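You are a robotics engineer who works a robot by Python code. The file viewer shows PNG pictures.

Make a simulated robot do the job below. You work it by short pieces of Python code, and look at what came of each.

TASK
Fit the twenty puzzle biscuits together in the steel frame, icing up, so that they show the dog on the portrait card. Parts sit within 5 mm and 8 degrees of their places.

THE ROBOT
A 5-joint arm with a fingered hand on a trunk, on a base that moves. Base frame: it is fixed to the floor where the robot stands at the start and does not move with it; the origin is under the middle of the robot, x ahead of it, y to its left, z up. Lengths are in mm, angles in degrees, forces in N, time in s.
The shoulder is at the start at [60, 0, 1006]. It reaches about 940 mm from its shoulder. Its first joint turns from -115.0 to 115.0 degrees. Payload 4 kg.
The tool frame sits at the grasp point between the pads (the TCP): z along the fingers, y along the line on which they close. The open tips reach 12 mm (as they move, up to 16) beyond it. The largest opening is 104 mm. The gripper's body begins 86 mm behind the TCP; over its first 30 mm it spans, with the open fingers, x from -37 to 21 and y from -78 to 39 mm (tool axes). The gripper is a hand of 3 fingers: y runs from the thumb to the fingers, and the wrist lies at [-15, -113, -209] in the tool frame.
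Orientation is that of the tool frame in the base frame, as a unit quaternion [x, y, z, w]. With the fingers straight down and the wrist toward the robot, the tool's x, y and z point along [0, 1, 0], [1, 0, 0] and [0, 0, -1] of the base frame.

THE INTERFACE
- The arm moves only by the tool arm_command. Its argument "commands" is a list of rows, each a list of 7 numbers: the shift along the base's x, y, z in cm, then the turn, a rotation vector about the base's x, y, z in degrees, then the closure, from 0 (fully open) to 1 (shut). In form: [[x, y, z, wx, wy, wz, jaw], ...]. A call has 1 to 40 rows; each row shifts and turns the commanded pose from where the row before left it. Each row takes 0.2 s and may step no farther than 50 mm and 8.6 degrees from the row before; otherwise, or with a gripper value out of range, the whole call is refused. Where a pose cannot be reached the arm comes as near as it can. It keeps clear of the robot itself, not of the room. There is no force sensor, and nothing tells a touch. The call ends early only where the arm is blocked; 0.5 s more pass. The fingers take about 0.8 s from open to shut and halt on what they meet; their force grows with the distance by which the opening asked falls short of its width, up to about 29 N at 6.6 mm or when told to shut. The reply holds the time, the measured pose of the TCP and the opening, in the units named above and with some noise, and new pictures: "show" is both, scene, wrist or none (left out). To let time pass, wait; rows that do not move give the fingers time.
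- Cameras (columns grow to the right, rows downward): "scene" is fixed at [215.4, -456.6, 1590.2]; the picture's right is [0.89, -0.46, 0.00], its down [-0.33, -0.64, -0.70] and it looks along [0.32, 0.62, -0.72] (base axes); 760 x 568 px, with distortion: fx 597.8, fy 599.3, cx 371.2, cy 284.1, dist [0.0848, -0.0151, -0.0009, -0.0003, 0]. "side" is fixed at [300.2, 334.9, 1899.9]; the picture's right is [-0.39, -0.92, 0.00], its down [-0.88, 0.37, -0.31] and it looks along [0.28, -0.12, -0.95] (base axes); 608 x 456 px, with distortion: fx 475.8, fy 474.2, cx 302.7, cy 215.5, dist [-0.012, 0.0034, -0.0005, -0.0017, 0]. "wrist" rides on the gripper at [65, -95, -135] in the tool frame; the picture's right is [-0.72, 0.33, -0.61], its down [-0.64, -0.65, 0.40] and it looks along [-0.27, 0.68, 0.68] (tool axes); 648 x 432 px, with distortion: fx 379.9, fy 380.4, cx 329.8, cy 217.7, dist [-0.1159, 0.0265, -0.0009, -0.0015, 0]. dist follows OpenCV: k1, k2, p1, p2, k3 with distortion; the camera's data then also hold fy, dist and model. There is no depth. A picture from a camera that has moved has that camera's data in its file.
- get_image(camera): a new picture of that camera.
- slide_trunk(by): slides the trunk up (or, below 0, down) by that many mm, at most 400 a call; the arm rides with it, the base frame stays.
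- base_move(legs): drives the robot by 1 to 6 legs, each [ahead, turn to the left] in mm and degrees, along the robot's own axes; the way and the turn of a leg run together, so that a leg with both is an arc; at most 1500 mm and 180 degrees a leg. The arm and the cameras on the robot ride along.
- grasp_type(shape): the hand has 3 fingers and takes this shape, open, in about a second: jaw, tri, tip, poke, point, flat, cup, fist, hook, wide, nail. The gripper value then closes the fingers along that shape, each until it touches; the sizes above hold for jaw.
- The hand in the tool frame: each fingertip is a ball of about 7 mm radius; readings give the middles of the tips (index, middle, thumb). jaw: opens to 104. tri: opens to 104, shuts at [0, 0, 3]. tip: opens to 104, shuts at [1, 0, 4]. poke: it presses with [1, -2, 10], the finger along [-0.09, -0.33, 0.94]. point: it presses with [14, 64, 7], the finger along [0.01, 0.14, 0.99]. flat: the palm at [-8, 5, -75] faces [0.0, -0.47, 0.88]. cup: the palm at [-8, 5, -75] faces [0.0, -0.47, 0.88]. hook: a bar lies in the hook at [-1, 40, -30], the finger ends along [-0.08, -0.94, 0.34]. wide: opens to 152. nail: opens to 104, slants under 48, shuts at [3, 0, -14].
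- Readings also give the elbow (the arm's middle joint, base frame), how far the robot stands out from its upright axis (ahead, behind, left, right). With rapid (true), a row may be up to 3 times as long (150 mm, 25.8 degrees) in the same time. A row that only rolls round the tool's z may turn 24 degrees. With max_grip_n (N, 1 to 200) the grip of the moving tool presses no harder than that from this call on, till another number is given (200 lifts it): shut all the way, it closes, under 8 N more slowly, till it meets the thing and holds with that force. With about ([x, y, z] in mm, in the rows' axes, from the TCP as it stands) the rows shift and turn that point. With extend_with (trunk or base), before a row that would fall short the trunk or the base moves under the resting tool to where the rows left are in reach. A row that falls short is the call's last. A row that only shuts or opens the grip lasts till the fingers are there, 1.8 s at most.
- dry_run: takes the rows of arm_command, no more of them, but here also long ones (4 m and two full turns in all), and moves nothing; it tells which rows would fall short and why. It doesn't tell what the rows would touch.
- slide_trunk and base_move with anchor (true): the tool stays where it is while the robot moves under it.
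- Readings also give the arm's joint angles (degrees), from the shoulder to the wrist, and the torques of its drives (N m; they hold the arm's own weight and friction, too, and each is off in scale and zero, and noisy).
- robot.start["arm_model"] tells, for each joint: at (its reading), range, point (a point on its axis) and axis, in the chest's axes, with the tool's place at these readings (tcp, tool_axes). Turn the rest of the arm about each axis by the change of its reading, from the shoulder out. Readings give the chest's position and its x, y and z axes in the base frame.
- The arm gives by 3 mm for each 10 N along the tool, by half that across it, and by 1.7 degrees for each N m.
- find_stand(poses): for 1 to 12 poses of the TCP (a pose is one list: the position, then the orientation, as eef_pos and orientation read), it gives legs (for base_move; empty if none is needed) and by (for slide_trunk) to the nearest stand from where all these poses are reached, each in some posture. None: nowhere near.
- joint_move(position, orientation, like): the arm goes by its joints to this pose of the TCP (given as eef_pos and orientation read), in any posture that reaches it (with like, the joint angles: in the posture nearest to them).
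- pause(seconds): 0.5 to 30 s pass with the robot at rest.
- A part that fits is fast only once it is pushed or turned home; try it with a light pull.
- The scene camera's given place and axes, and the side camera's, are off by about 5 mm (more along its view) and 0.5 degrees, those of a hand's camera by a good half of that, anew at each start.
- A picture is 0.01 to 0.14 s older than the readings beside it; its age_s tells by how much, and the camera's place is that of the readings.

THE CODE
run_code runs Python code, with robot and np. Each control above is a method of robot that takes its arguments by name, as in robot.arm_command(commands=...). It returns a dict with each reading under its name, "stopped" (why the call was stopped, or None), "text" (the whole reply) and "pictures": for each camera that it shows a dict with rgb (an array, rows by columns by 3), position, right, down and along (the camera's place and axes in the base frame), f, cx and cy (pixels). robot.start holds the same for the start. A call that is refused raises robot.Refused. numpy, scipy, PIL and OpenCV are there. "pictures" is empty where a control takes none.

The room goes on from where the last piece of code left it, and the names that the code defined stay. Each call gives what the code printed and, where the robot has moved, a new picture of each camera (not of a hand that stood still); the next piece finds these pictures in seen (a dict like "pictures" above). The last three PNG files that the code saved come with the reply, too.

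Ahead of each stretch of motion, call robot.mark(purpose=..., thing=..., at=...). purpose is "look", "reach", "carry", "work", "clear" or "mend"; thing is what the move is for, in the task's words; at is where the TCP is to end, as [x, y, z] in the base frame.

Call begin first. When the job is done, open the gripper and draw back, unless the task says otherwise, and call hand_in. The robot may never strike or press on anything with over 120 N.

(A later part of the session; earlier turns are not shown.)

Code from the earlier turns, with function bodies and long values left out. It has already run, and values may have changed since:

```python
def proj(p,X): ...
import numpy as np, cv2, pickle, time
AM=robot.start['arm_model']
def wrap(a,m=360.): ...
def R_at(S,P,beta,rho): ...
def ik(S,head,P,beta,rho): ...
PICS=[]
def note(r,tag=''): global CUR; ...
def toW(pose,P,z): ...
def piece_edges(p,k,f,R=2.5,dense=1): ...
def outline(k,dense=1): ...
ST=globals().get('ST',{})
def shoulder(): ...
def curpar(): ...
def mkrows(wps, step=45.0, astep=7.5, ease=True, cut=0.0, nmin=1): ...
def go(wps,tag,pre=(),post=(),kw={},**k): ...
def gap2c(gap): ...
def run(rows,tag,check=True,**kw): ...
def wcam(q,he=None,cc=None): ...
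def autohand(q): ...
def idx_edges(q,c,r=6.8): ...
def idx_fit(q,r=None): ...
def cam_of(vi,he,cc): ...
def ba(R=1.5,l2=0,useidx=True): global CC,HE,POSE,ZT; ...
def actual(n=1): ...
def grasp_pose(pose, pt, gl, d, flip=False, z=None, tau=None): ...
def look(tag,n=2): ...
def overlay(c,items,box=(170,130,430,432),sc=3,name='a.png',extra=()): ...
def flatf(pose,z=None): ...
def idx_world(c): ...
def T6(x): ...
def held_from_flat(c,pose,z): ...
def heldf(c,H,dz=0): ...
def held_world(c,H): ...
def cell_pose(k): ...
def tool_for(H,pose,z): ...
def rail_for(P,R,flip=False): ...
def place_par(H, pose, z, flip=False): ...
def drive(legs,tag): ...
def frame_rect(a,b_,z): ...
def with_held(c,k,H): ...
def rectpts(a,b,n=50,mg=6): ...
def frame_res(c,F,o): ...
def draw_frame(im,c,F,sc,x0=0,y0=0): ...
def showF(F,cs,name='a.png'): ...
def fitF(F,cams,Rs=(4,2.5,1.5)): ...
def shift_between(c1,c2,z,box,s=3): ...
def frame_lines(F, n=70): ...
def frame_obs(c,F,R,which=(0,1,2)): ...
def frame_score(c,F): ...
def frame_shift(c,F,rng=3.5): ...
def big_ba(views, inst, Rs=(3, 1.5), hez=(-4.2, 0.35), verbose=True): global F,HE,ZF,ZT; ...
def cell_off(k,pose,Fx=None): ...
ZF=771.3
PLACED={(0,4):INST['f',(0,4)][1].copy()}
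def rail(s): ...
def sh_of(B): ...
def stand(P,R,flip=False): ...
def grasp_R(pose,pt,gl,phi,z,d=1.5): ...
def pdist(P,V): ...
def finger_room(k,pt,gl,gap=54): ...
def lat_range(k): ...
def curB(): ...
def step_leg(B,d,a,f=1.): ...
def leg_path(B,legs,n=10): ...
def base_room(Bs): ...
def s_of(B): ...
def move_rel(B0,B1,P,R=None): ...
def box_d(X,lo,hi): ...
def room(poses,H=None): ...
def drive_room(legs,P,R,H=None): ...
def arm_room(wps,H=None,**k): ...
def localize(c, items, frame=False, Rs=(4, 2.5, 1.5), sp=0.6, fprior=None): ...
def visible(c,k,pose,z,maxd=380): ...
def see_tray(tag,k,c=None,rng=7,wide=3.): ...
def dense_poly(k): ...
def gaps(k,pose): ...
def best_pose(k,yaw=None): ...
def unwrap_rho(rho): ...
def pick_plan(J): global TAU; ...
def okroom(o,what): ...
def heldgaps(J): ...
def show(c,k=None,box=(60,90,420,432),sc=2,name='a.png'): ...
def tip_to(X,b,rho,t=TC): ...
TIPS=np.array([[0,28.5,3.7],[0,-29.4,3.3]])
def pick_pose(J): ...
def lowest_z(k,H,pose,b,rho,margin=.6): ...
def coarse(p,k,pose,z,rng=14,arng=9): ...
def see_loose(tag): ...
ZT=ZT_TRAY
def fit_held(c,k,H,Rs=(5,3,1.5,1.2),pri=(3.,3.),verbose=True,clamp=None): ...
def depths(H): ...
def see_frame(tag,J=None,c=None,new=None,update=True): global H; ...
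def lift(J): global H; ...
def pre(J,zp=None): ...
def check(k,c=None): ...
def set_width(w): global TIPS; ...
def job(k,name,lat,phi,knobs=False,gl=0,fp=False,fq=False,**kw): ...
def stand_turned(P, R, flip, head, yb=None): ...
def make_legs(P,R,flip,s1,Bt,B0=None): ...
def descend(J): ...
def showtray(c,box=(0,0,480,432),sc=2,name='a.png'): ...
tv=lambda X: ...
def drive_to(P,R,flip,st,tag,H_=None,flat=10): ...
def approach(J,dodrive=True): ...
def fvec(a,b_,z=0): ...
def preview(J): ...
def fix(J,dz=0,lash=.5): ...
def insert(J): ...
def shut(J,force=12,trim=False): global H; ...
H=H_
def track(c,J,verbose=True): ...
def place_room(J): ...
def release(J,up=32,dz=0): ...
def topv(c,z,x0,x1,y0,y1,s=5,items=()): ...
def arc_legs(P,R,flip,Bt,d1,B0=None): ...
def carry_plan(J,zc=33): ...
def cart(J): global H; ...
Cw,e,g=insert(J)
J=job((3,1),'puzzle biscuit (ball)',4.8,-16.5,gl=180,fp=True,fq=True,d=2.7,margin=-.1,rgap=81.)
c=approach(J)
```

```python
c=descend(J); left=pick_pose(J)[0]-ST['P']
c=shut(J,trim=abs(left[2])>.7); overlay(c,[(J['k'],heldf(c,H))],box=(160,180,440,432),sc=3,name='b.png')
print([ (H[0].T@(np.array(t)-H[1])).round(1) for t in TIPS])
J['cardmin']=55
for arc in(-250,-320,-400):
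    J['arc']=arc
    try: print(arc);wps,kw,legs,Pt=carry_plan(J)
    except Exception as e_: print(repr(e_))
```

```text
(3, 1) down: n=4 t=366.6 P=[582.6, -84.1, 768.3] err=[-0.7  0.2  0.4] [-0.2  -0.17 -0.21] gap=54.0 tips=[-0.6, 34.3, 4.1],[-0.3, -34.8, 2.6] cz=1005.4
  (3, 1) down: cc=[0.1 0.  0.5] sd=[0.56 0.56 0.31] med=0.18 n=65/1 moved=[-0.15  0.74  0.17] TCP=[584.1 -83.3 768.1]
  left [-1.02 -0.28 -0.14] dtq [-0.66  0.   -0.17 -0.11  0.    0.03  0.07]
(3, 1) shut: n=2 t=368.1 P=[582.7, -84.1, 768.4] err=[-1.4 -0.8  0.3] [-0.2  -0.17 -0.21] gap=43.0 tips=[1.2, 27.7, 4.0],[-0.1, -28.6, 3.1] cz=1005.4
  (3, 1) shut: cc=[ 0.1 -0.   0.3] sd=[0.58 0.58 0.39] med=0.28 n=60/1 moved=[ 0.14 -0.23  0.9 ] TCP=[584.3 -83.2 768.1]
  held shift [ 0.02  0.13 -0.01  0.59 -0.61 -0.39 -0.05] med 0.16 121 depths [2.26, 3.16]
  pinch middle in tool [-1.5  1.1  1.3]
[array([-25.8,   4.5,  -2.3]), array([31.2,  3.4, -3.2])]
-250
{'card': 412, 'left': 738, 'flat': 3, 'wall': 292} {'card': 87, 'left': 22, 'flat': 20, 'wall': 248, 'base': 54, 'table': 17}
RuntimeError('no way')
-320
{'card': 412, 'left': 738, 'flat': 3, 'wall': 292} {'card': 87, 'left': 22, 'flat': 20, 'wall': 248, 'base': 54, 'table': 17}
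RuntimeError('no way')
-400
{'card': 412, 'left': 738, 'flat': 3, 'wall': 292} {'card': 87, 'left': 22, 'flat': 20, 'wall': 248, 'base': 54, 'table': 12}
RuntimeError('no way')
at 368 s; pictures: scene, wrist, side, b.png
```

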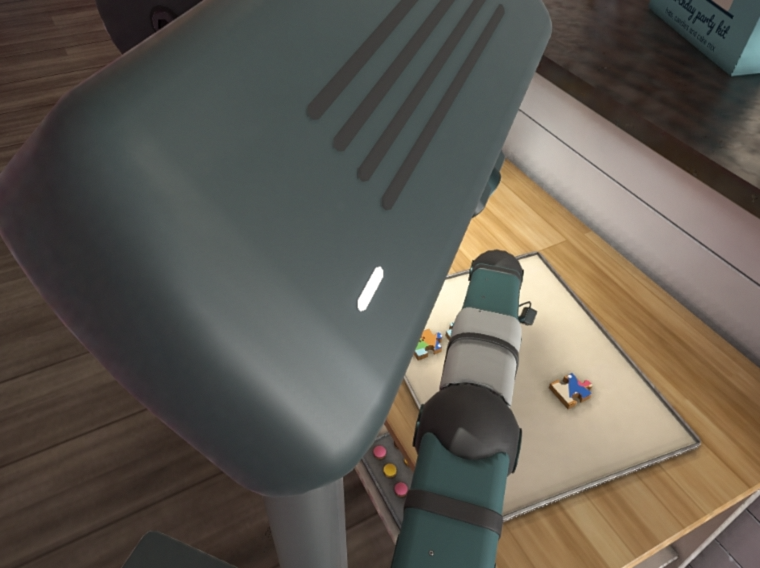

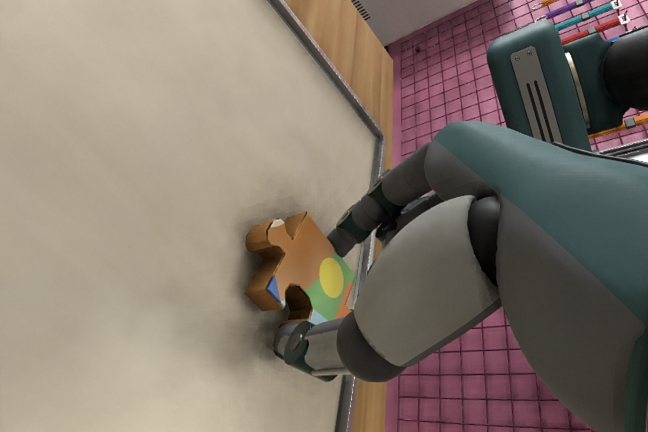

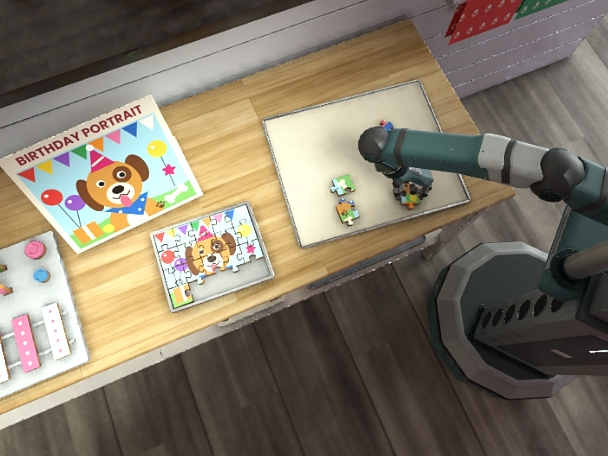

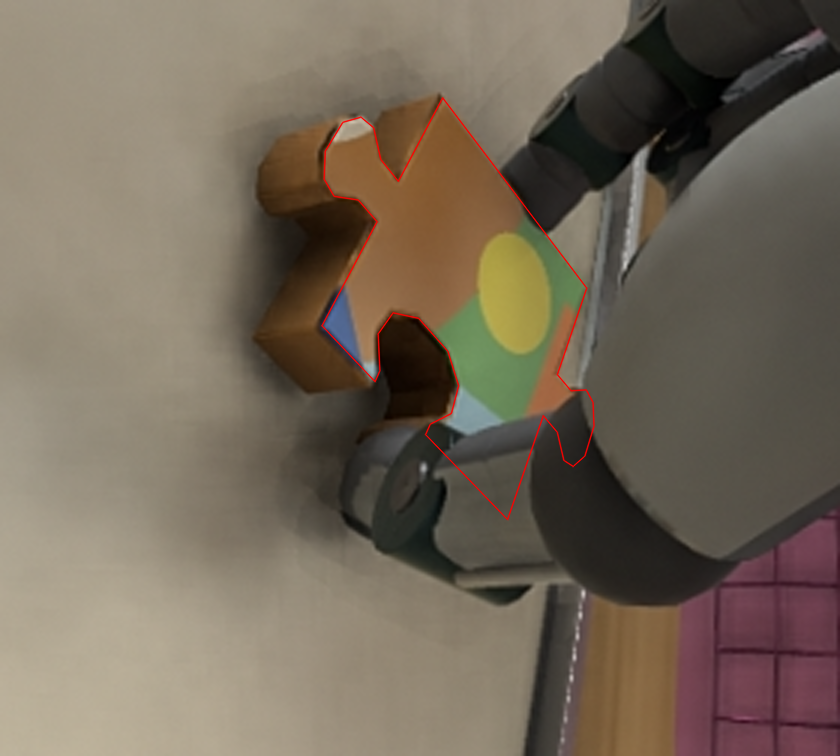

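```python
for rp in(40,70):
  for arc in(-250,-320,-400):
    J['arc']=arc;J['rplus']=rp
    try: print(rp,arc);wps,kw,legs,Pt=carry_plan(J)
    except Exception as e_: print(repr(e_))
```

```text
40 -250
{'card': 412, 'left': 739, 'flat': 4, 'wall': 292} {'card': 52, 'left': 17, 'flat': 20, 'wall': 208, 'base': 54, 'table': 44}
RuntimeError('no way')
40 -320
  carry f 0.2 legs [[-320.0, -49.3], [-872.0, 9.2]] to [160.  730.3 -90. ] hand ends [647. 677. 805.] {'card': 410, 'left': 737, 'flat': 0, 'wall': 289} {'card': 59, 'left': 71, 'flat': 20, 'wall': 204, 'base': 54, 'table': 63}
40 -400
  carry f 0.4 legs [[-400.0, -51.8], [-798.1, 11.8]] to [160.  730.3 -90. ] hand ends [645. 625. 805.] {'card': 410, 'left': 738, 'flat': 1, 'wall': 254} {'card': 72, 'left': 122, 'flat': 20, 'wall': 207, 'base': 54, 'table': 32}
70 -250
{'card': 408, 'left': 735, 'flat': -3, 'wall': 290} {'card': 26, 'left': 14, 'flat': 20, 'wall': 179, 'base': 54, 'table': 64}
RuntimeError('no way')
70 -320
{'card': 408, 'left': 735, 'flat': -3, 'wall': 290} {'card': 26, 'left': 14, 'flat': 20, 'wall': 179, 'base': 54, 'table': 64}
RuntimeError('no way')
70 -400
{'card': 408, 'left': 735, 'flat': -3, 'wall': 290} {'card': 26, 'left': 14, 'flat': 20, 'wall': 179, 'base': 54, 'table': 64}
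RuntimeError('no way')
at 368 s; pictures: none, as the robot has not moved
```

```python
J['arc']=-400;J['rplus']=40
c=lift(J); c=cart(J); c=see_frame('(3, 1) view',J)
print({k:cell_off(k,PLACED[k]).round(1).tolist() for k in sorted(PLACED) if k[0]>1})
J['lead']=(-.15,-.15)
c=pre(J,zp=17); heldgaps(J); show(c,J['k'],box=(100,100,460,432),sc=3)
print(gaps(J['k'],best_pose(J['k'])))
```

```text
carry f 0.4 legs [[-400.0, -51.8], [-798.1, 11.8]] to [160.  730.3 -90. ] hand ends [645. 625. 805.] {'card': 410, 'left': 738, 'flat': 1, 'wall': 254} {'card': 72, 'left': 122, 'flat': 20, 'wall': 207, 'base': 54, 'table': 32}
(3, 1) lift: n=5 t=369.6 P=[611.9, -206.3, 805.2] err=[-0.  -1.   0.1] [0.04 0.14 0.14] gap=42.8 tips=[1.2, 27.7, 4.0],[-0.1, -28.6, 3.1] cz=1005.4
  held shift [ 0.08 -0.01 -0.04  0.3  -0.37 -0.24 -0.01] med 0.17 120 depths [2.07, 3.34]
  room ('drive', 10) {'card': 73, 'left': 128, 'flat': 20, 'wall': 207, 'base': 54}
(3, 1) turn [[-400.0, -51.9]] t 372.5 chest [79.4, -65.9, 1005.3] -102.39 P [ 531.5 -272.   804.8]
  room ('drive', 10) {'card': 69, 'left': 121, 'flat': 19, 'wall': 204, 'base': 53}
(3, 1) over [[-795.9, 13.0]] t 376.6 chest [163.0, 731.6, 1005.8] -89.62 P [649.7 630.  804.7]
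  held shift [ 0.17 -0.1   0.16  0.28  0.46 -0.59 -0.03] med 0.1 118 depths [2.64, 3.09]
  held shift [ 0.18 -0.1   0.16  0.28  0.45 -0.59 -0.03] med 0.1 118 depths [2.64, 3.1]
  (3, 1) view: cc=[ 0.3 -0.2  0.3] sd=[0.18 0.06 0.18] med=0.13 nf=196 np=5  held off=[ 73.56 143.91  18.08] z=33.0 tilt=[0.5 0.1]
{(2, 0): [-0.7, -0.2, -0.6], (2, 1): [-1.2, -0.3, 1.0], (2, 2): [-0.2, 0.4, 0.5], (2, 3): [-1.0, 0.4, 0.2], (2, 4): [-0.9, 0.1, -0.2], (3, 0): [-0.6, -1.4, 1.4]}
  aim [-0.4  -0.97  0.81] zp 17 yaw/tilt left [-0.11 -0.69  1.7 ] q [-65.  49.   0.  83.   0.  89. 152.]
  room ('arm', -3) {'card': 78, 'left': 132, 'flat': 3, 'wall': 212}
(3, 1) pre: n=6 t=378.3 P=[567.0, 488.2, 787.6] err=[-1.8 -1.1 -1.5] [ 0.29 -0.13  0.18] gap=42.5 tips=[-0.1, 26.7, 3.7],[-0.3, -28.5, 2.2] cz=1004.4
  held shift [ 0.21 -0.14  0.14  0.33  0.41 -0.67 -0.03] med 0.1 118 depths [2.61, 3.1]
  (3, 1) pre: cc=[ 0.7 -1.3  0.9] sd=[0.12 0.16 0.12] med=0.15 nf=119 np=5 moved {(2, 1): [0.1, -0.5, 0.1], (2, 2): [0.3, 0.5, 0.1], (2, 3): [0.3, 0.8, -0.2]} held off=[-0.76 -4.09  0.78] z=16.5 tilt=[-0.8  2.1]
  gaps {(2, 1): -0.7, (3, 0): -0.5, 'near': 0.4}
{(2, 1): np.float64(1.152526934994189), (3, 0): np.float64(1.309005558274528), 'near': np.float64(0.7692476120682983)}
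at 378 s; pictures: scene, wrist, side, a.png
```

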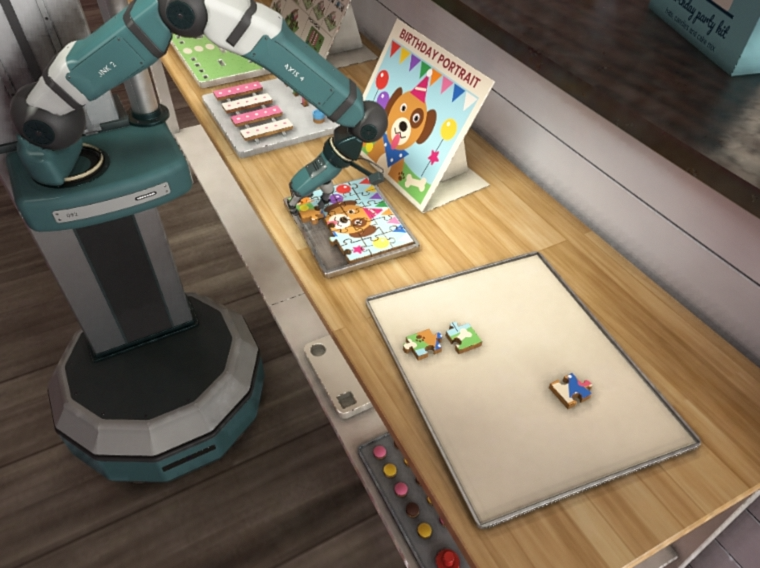

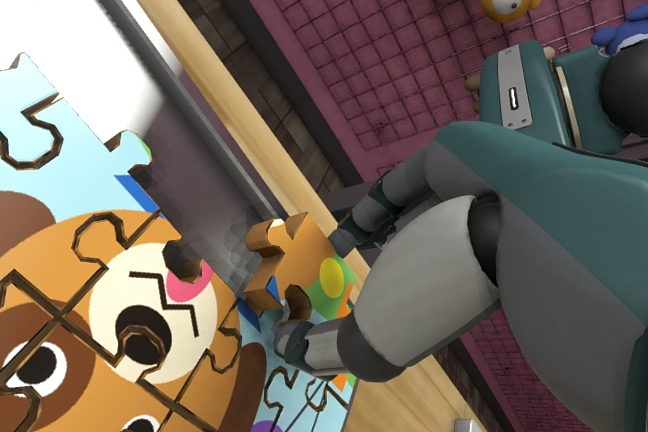

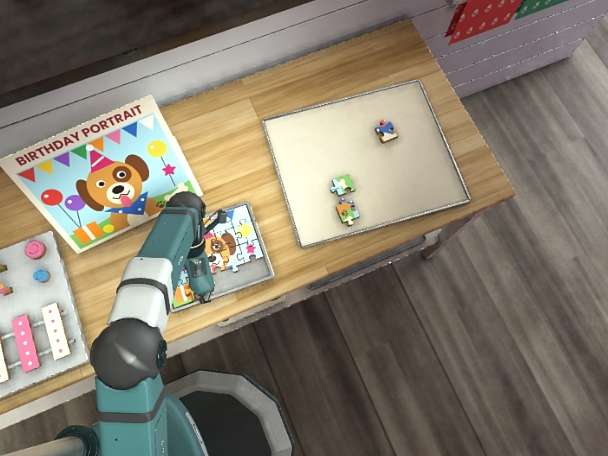

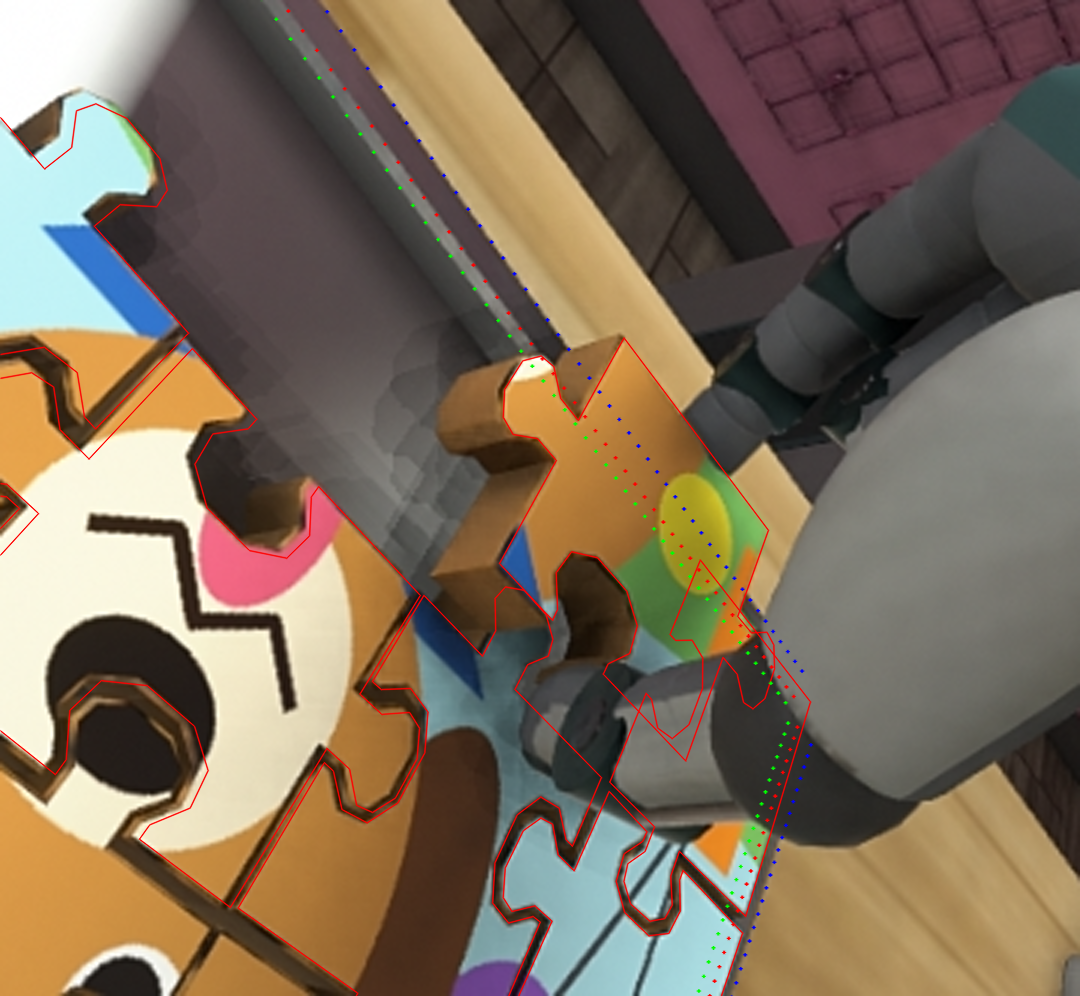

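```python
q=[q for q in PICS if q['tag']=='(3, 1) pre'][-1]
for j,po in q['placed'].items():
    if c['cnt'][j]>25: PLACED[j]=(PLACED[j]-.6*po)/.4
print({k:cell_off(k,PLACED[k]).round(1).tolist() for k in sorted(PLACED) if k[0]>1})
src='''
def fit_score(cam,names):
    good=0;tot=0
    for j in names:
        m,nn,ok,w=piece_edges(cam,j,lambda Q:toW(PLACED[j],Q,ZF),2.);r=np.abs(((proj(cam,toW(PLACED[j],outline(j)[0],ZF))-m)*nn).sum(1));good+=(np.exp(-(r/.8)**2)*w)[ok].sum()
    return good
def see_frame(tag,J=None,c=None,new=None,update=True):
    global H
    c=look(tag) if c is None else c
    if J is not None:
        k=J['k'];H,med=track(c,J);c=with_held(c,k,H)
        if med>.25: print('  held fit poor',med)
    it={j:(j,PLACED[j],ZF,.25,.3) for j in PLACED if j!=new and visible(c,j,PLACED[j],ZF)>.25};names=list(it)
    G=[np.array([a,b,0.]) for a in np.arange(-2.4,2.5,.6) for b in np.arange(-2.4,2.5,.6)];sc_=[fit_score(wcam(c,cc=np.r_[g,0,0,0]),names) for g in G];g=G[int(np.argmax(sc_))]
    if new: it[new]=(new,coarse(wcam(c,cc=np.r_[g,0,0,0]),new,PLACED[new],ZF,rng=5,arng=4.5)[1],ZF,2.,3.)
    c,po=localize(c,it,frame=True,Rs=(2.5,1.8,1.4),fprior=g);ST['P']=c['tP'].copy();s1=fit_score(c,names)
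    mv={j:(po[j]-PLACED[j]).round(1).tolist() for j in po if j!=new and np.abs(po[j]-PLACED[j]).max()>.45}
    if update:
        for j in po:
            if c['cnt'][j]>25: PLACED[j]=po[j] if j==new else PLACED[j]+.6*(po[j]-PLACED[j])
    q=[q for q in PICS if q['tag']==c['tag']][-1];q.update(cc=c['cc'],mask=c['mask'],placed=po)
    msg=f"  {tag}: start={g[:2].round(1)} cc={c['cc'][:3].round(1)} sd={c['sd'].round(2)} med={c['med']:.2f} inl={s1:.0f}/{sum(c['cnt'][j] for j in names)} nf={c['nframe']} np={len(it)} {'moved '+str(mv) if mv else ''}"
    if J is not None:
        Cw,e=held_world(c,H);msg+=f" held off={cell_off(k,np.r_[Cw[:2],e[0]]).round(2)} z={Cw[2]-ZF:.1f} tilt={e[1:].round(1)}";J['c']=c
    print(msg);return c
'''
open('lib31.py','w').write(src);exec(src)
t0=time.time();c=see_frame('(3, 1) pre2',J,update=False);print(time.time()-t0); heldgaps(J); show(c,J['k'],box=(0,60,420,432),sc=3)
```

```text
{(2, 0): [-0.7, -0.2, -0.6], (2, 1): [-1.2, -0.3, 1.0], (2, 2): [-0.2, 0.4, 0.5], (2, 3): [-1.0, 0.4, 0.2], (2, 4): [-0.9, 0.1, -0.2], (3, 0): [-0.6, -1.4, 1.4]}
  held shift [ 0.22 -0.15  0.15  0.34  0.41 -0.68 -0.03] med 0.11 118 depths [2.62, 3.11]
  (3, 1) pre2: start=[0. 0.] cc=[ 0.6 -0.3  0.7] sd=[0.11 0.14 0.1 ] med=0.13 inl=186/310 nf=118 np=5  held off=[-0.92 -3.08  0.8 ] z=16.2 tilt=[-0.8  2.1]
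2.90389347076416
  gaps {(2, 1): -0.1, (3, 0): 0.0, 'near': 0.2}
at 378 s; pictures: a.png
```

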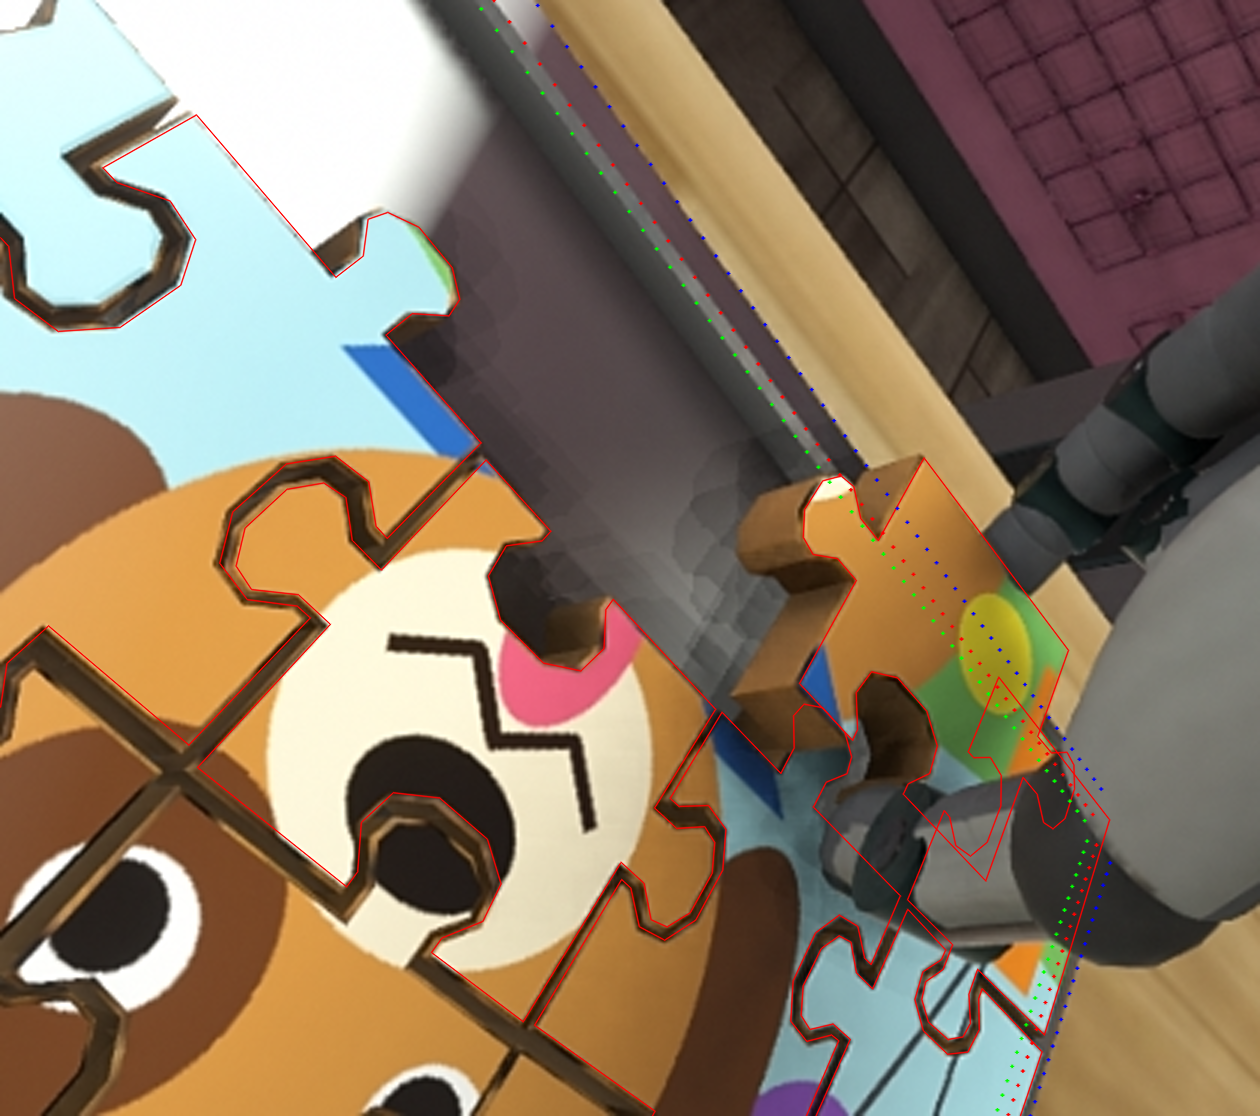

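```python
k=J['k'];p0=cell_pose(k)
for yaw in(0,.4,.8):
    tp=np.r_[p0[:2],p0[2]+yaw];print('yaw',yaw,'left',place_par(H,tp,ZF+13,True)[3].round(2))
    for x in(-.4,-.7):
        print('  x',x,[ (y,[round(float(v),1) for v in gaps(k,tp+fvec(x,y)).values()]) for y in(-1.6,-1.2,-.8,-.4)])
```

```text
yaw 0 left [-0.06 -0.36  0.94]
  x -0.4 [(-1.6, [0.8, 1.6, 1.1]), (-1.2, [0.8, 1.2, 1.1]), (-0.8, [0.8, 0.8, 1.1]), (-0.4, [0.8, 0.4, 1.1])]
  x -0.7 [(-1.6, [1.1, 1.3, 0.8]), (-1.2, [1.1, 1.2, 0.8]), (-0.8, [1.1, 0.8, 0.8]), (-0.4, [1.1, 0.4, 0.8])]
yaw 0.4 left [-0.09 -0.5   1.28]
  x -0.4 [(-1.6, [1.0, 1.5, 0.9]), (-1.2, [1.0, 1.4, 0.9]), (-0.8, [1.0, 1.0, 0.9]), (-0.4, [0.9, 0.6, 0.9])]
  x -0.7 [(-1.6, [1.3, 1.2, 0.6]), (-1.2, [1.3, 1.2, 0.6]), (-0.8, [1.3, 1.0, 0.6]), (-0.4, [1.2, 0.6, 0.6])]
yaw 0.8 left [-0.11 -0.65  1.62]
  x -0.4 [(-1.6, [1.1, 1.3, 0.8]), (-1.2, [1.1, 1.3, 0.8]), (-0.8, [1.1, 1.1, 0.8]), (-0.4, [1.1, 0.7, 0.8])]
  x -0.7 [(-1.6, [1.4, 1.0, 0.5]), (-1.2, [1.4, 1.0, 0.5]), (-0.8, [1.4, 1.0, 0.5]), (-0.4, [1.3, 0.7, 0.5])]
at 378 s; pictures: none, as the robot has not moved
```

```python
src='''
def aim_of(J):
    k=J['k']
    if 'aim' in J: return cell_pose(k)+fvec(*J['aim'][:2])+[0,0,J['aim'][2]]
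    return best_pose(k)+fvec(*J.get('lead',(0,0)))
def insert(J,turn=.7):
    k=J['k'];tp=aim_of(J);Cw,e=held_world(J['c'],H);_,b,rho=curpar()
    if abs(wrap(e[0]-tp[2]))>turn: _,b,rho,_=place_par(H,tp,ZF+9,J['fq']);rho=unwrap_rho(rho)
    z=lowest_z(k,H,tp,b,rho,J.get('margin',.7));S=shoulder();P=ST['P'].copy();dR=J['c']['tR']@ST['R'].T
    for i in range(3): P=np.r_[tp[:2],z]-dR@R_at(S,P,b,rho)@H[1]
    d=P-ST['P'];print('  insert by',d.round(2),'to top',round(z-ZF,1));wps=[(ST['P']+d*[1,1,.25],b,rho,1),(P,b,rho,1)]
    go(wps,f'{k} in',step=5,cut=2);see_frame(f'{k} in',J,update=J.get('update',True));J['tp']=tp;J['z']=z
    print('  dtq',(np.array(CUR['joint torques'])-J['tq']).round(2));return heldgaps(J)
def fix(J,dz=0):
    k=J['k'];tp=aim_of(J);Cw,e=held_world(J['c'],H);_,b,rho=curpar()
    go([(ST['P']+np.r_[tp[:2]-Cw[:2],dz],b,rho,1)],f'{k} fix',step=5,ease=False);see_frame(f'{k} fix',J,update=J.get('update',True));return heldgaps(J)
'''
open('lib32.py','w').write(src);exec(src)
J['aim']=(-.6,-1.5,.25);J['margin']=.3;J['update']=False
Cw,e,g=insert(J,turn=.3); show(J['c'],J['k'],box=(160,160,420,432),sc=4)
```

```text
insert by [ 0.43  1.56 -2.8 ] to top 13.5
(3, 1) in: n=1 t=378.9 P=[567.2, 488.9, 786.5] err=[-1.4  0.1  1. ] [ 0.15 -0.02  0.2 ] gap=42.5 tips=[-0.1, 26.7, 3.7],[-0.3, -28.5, 2.2] cz=1004.4
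  held shift [ 0.19 -0.15  0.14  0.33  0.47 -0.62 -0.03] med 0.11 118 depths [2.64, 3.08]
  (3, 1) in: start=[0.6 0.6] cc=[0.6 0.3 0. ] sd=[0.12 0.14 0.1 ] med=0.13 inl=153/278 nf=113 np=4  held off=[-1.   -1.09  0.47] z=14.1 tilt=[-0.5  1.5]
  dtq [ 0.23  1.15  0.06 -0.26  0.02  0.06 -0.04]
  gaps {(2, 1): 1.6, (3, 0): 0.8, 'near': 0.3}
at 379 s; pictures: scene, wrist, side, a.png
```

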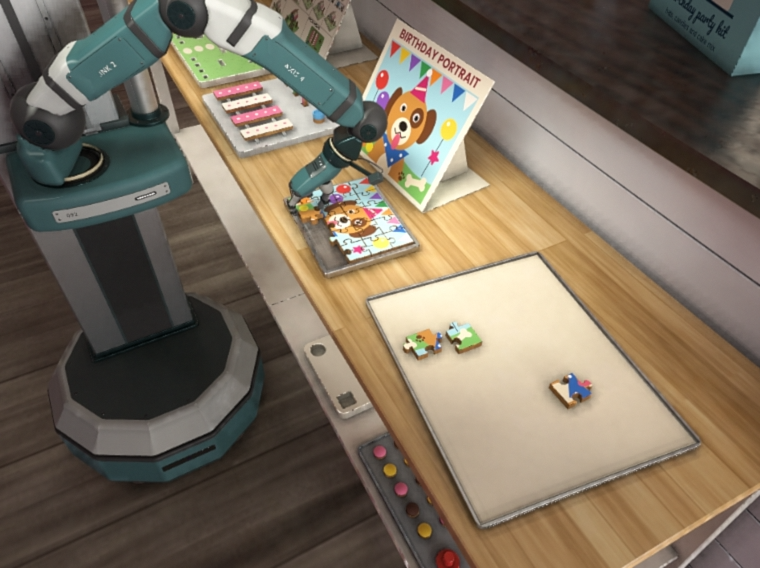

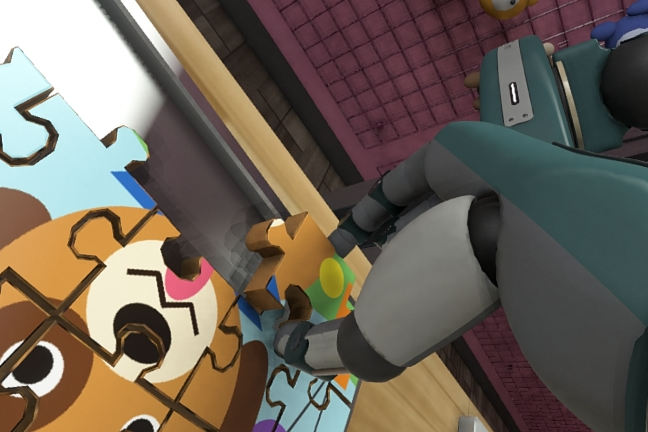

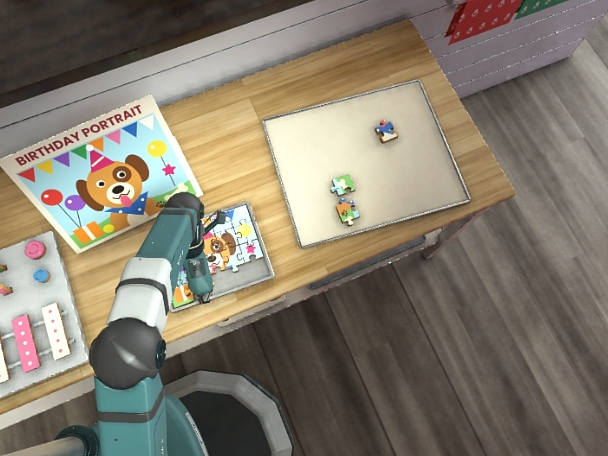

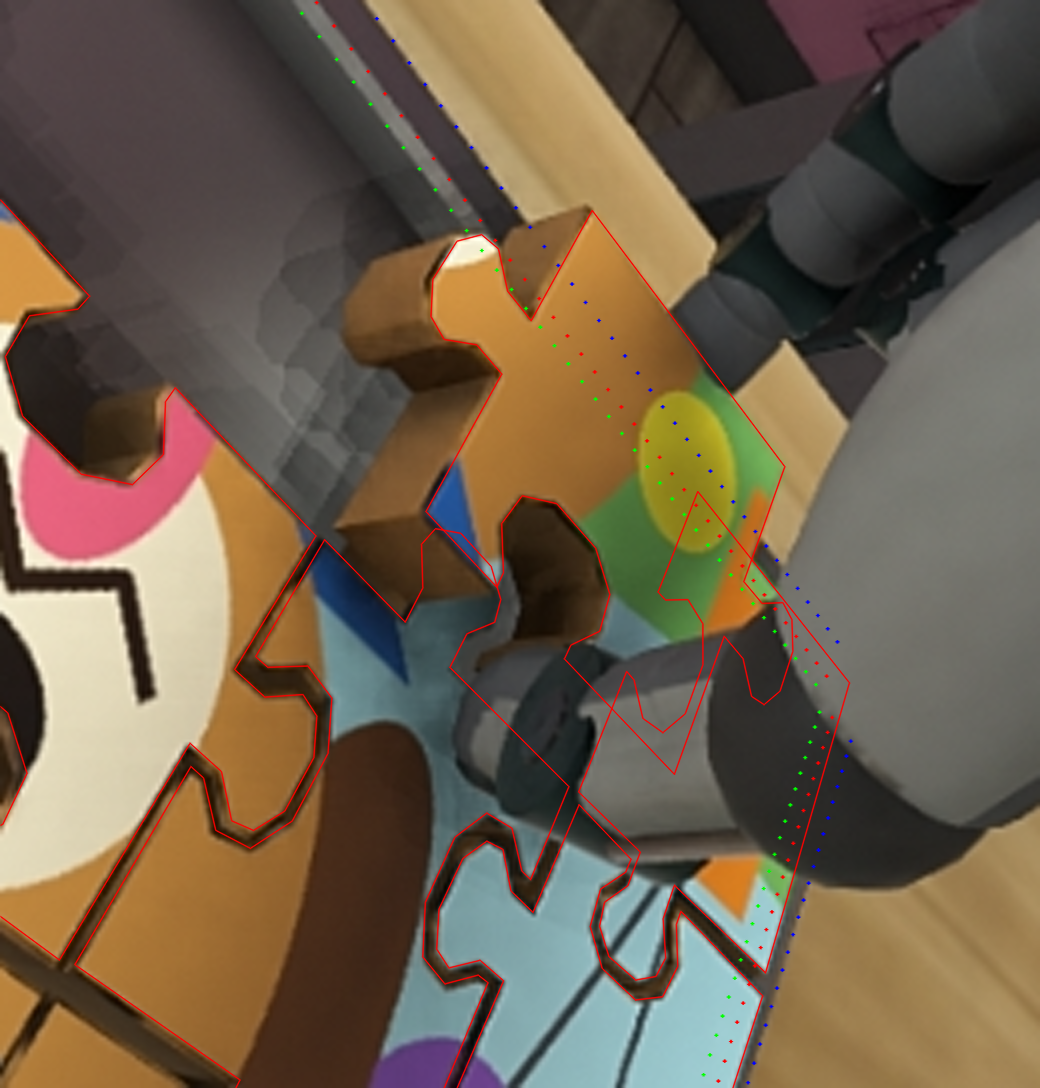

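```python
J['aim']=(-.55,-1.6,.25)
Cw,e,g=fix(J,dz=-.4); show(J['c'],J['k'],box=(160,160,420,432),sc=4)
```

```text
(3, 1) fix: n=1 t=379.6 P=[567.9, 488.3, 785.2] err=[-0.7 -0.4 -0.6] [ 0.15 -0.02  0.18] gap=42.5 tips=[-0.1, 26.7, 3.7],[-0.3, -28.5, 2.2] cz=1004.4
  held shift [ 0.18 -0.15  0.15  0.32  0.53 -0.59 -0.03] med 0.12 118 depths [2.67, 3.04]
  (3, 1) fix: start=[0.  0.6] cc=[0.3 0.2 0.2] sd=[0.11 0.14 0.09] med=0.13 inl=152/276 nf=115 np=4  held off=[ 0.43 -1.53  0.49] z=13.6 tilt=[-0.5  1.5]
  gaps {(2, 1): 0.2, (3, 0): 1.5, 'near': 1.7}
at 380 s; pictures: scene, wrist, side, a.png
```

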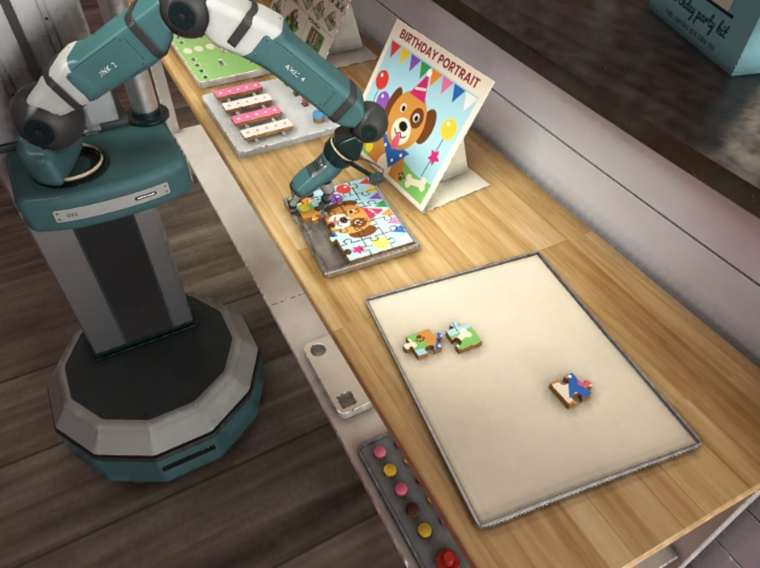

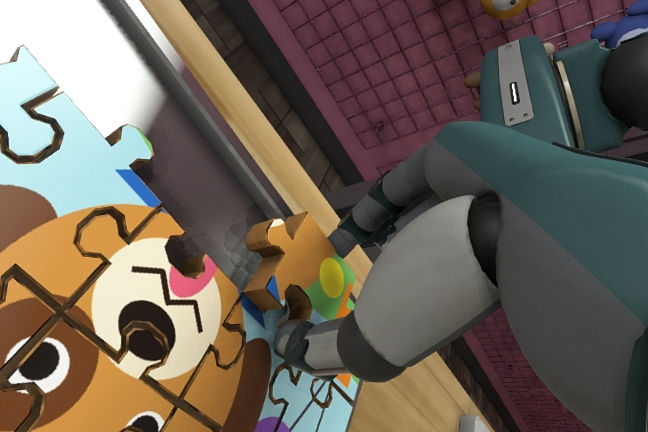

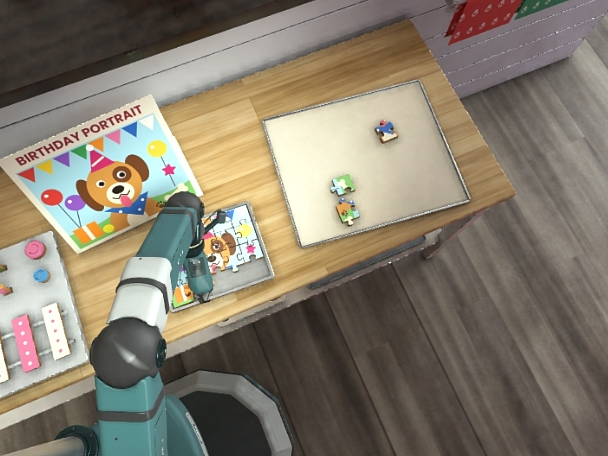

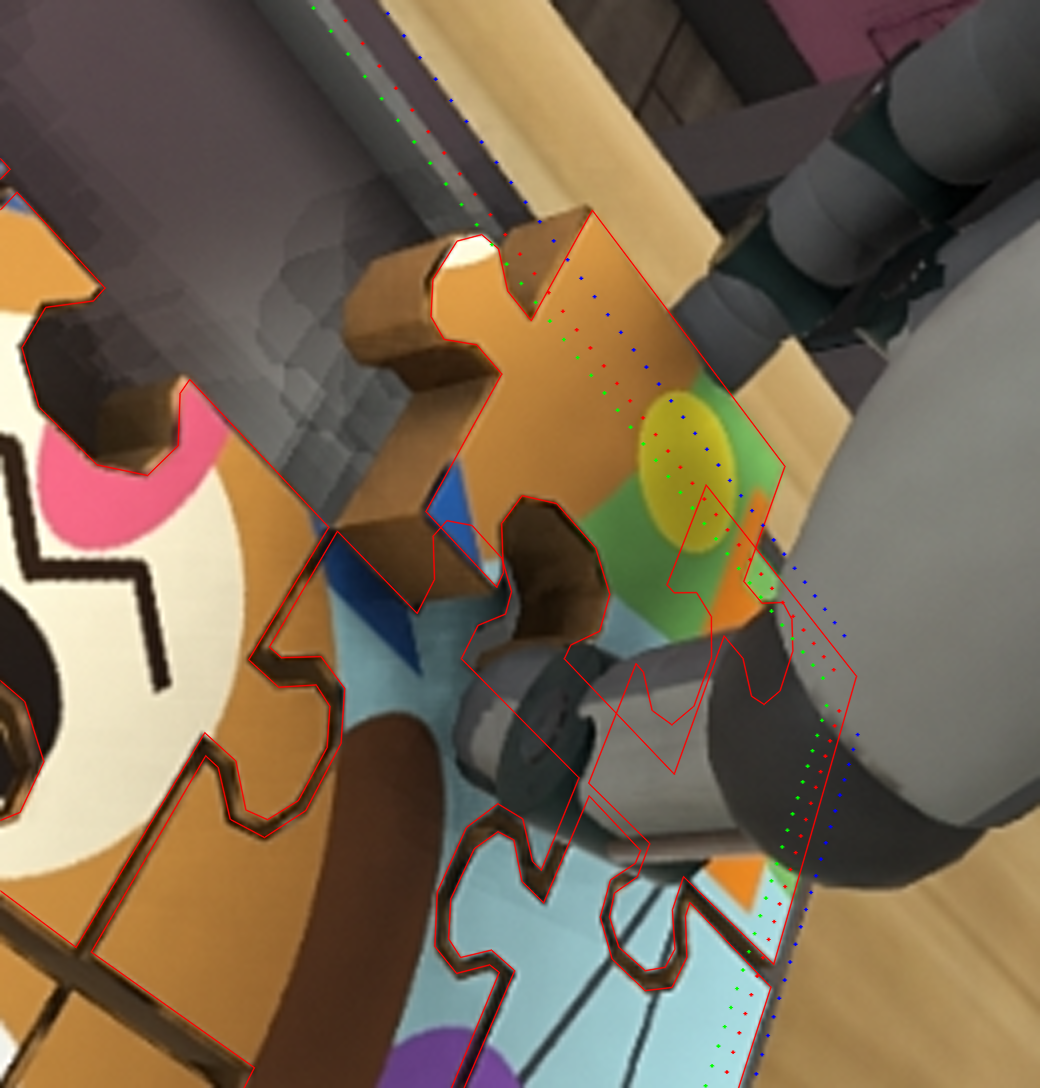

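```python
J['aim']=(-.45,-1.55,.25)
Cw,e,g=fix(J,dz=0)
if g[(2,1)]>.6 and g[(3,0)]>.9 and g['near']>.2:
    c=release(J); show(c,None,box=(0,60,460,432),sc=3)
    print({k:cell_off(k,PLACED[k]).round(1).tolist() for k in sorted(PLACED)})
else: show(J['c'],J['k'],box=(160,160,420,432),sc=4)
```

```text
(3, 1) fix: n=1 t=380.0 P=[568.3, 488.7, 784.9] err=[-0.5 -0.1 -0.7] [ 0.15 -0.02  0.16] gap=42.5 tips=[-0.1, 26.7, 3.7],[-0.3, -28.5, 2.2] cz=1004.4
  held shift [ 0.18 -0.14  0.14  0.32  0.5  -0.6  -0.03] med 0.1 118 depths [2.65, 3.06]
  (3, 1) fix: start=[0. 0.] cc=[ 0.3 -0.   0.2] sd=[0.11 0.14 0.1 ] med=0.13 inl=149/273 nf=116 np=4  held off=[-0.45 -1.17  0.5 ] z=13.3 tilt=[-0.5  1.5]
  gaps {(2, 1): 1.0, (3, 0): 1.4, 'near': 0.8}
(3, 1) up: n=4 t=382.0 P=[568.4, 488.2, 816.9] err=[-0.4 -0.9 -0.5] [ 0.23 -0.1   0.1 ] gap=81.8 tips=[0.4, 48.0, 3.9],[-0.1, -47.9, 3.4] cz=1004.4
  (3, 1) seated: start=[-0.6  0.6] cc=[0.1 0.3 0.6] sd=[0.12 0.14 0.11] med=0.14 inl=171/307 nf=180 np=5 
  SEATED (3, 1) off [-0.55 -0.87  1.53] dz 0.1 tilt [-0.1 -0.1] med 0.07 gaps {(2, 1): 1.3, (3, 0): 0.8, 'near': 0.3}
{(0, 0): [0.5, 0.0, -0.2], (0, 1): [-0.1, 0.9, 0.2], (0, 2): [-0.3, 0.6, 0.2], (0, 3): [-0.6, 0.6, -0.5], (0, 4): [-1.4, 0.5, 0.0], (1, 0): [-0.5, 0.2, 0.5], (1, 1): [-0.3, 0.4, 1.0], (1, 2): [0.2, 1.2, -0.0], (1, 3): [-0.2, 0.3, -0.9], (1, 4): [-0.7, -0.1, 0.1], (2, 0): [-0.7, -0.2, -0.6], (2, 1): [-1.0, -0.1, 0.9], (2, 2): [-0.0, 0.3, 0.5], (2, 3): [-0.8, 0.2, 0.1], (2, 4): [-0.9, 0.1, -0.2], (3, 0): [-0.7, -1.4, 1.4], (3, 1): [-0.6, -0.9, 1.5]}
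at 382 s; pictures: scene, wrist, side, a.png
```

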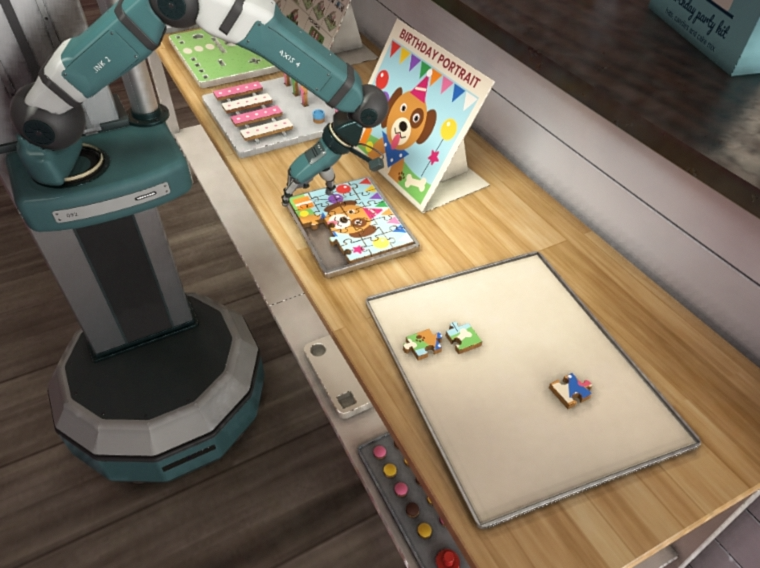

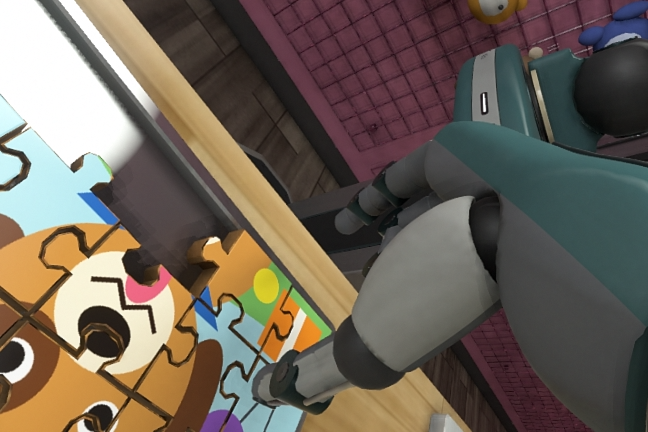

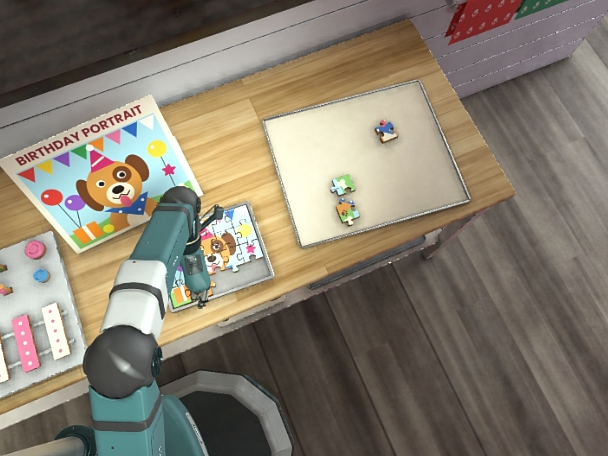

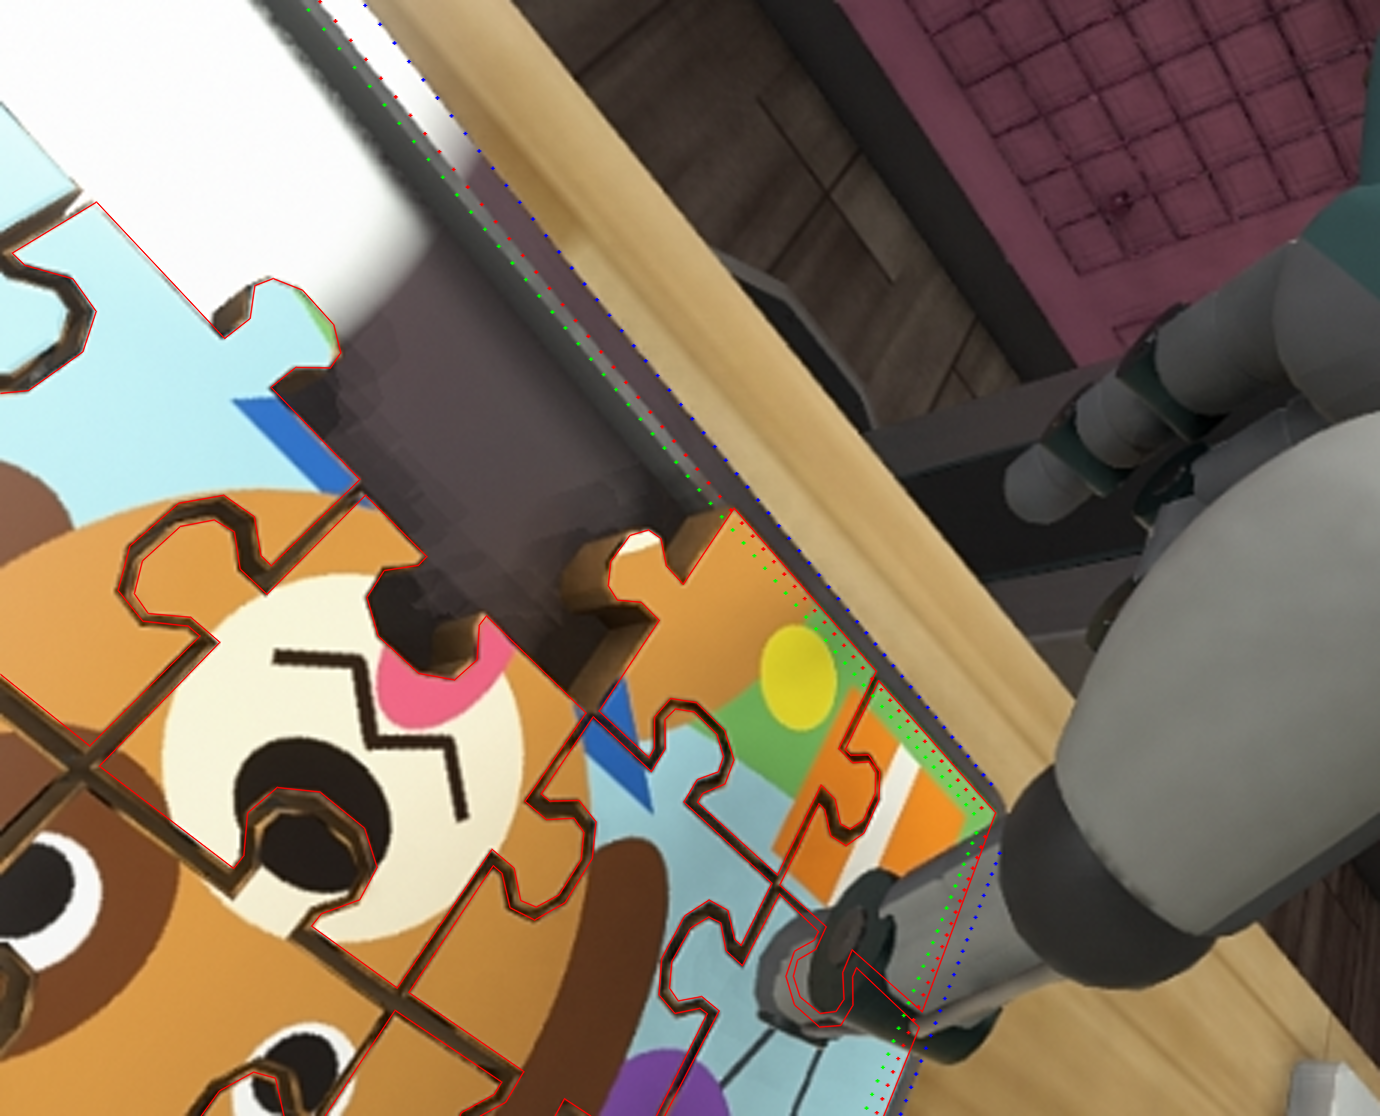

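```python
J=job((3,3),'puzzle biscuit (paw)',-7.,34.7,d=3.2,margin=0.,rgap=81.)
P,b,rho,phi,th=pick_pose(J);print(phi,th,b,rho,ik(shoulder(),ST['head'],P,b,rho))
g=gap2c(J['gap']);_,b0,r0=curpar();ST['g']=g
wps=[(ST['P']+[0,-15,22],b0*.92,r0+.04*(rho-r0),g),((ST['P']+P)/2*[1,1,0]+[0,0,ZT+95],0,(r0+rho)/2,g),(P+[0,0,50],b*.95,rho,g),(P+[0,0,21],b,rho,g)];kw=dict(cut=22,astep=8.3)
o=arm_room(wps,**kw);rows,_,_,X=mkrows(wps,**kw);print(o,len(rows));okroom(o,('arm',3))
robot.mark(purpose='reach',thing=J['name'],at=P.round(1).tolist())
run(rows,'(3, 3) hover');c=see_tray('(3, 3) hover',J['k']);showtray(c,name='a.png')
```

```text
34.442165645483634 -56.30415519858213 49.52363624060993 48.02102552251725 [-33.312  54.897   0.     83.401   0.     -7.822  48.021]
{'card': 194, 'left': 294, 'flat': 6, 'wall': 308} 16
  room ('arm', 3) {'card': 194, 'left': 294, 'flat': 6, 'wall': 308}
(3, 3) hover: n=16 t=385.8 P=[599.9, 79.4, 790.7] err=[-1.1 -0.4  2.7] [ 0.2   0.23 -0.01] gap=54.4 tips=[0.5, 34.4, 3.8],[0.5, -35.7, 3.2] cz=1004.4
  (3, 3) hover: cc=[-0.1  0.3 -0.2] sd=[0.33 0.34 0.28] med=0.18 n=63/2 moved=[-0.21 -0.17  0.15] TCP=[600.1  80.4 789.5]
at 386 s; pictures: scene, wrist, side, a.png
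```

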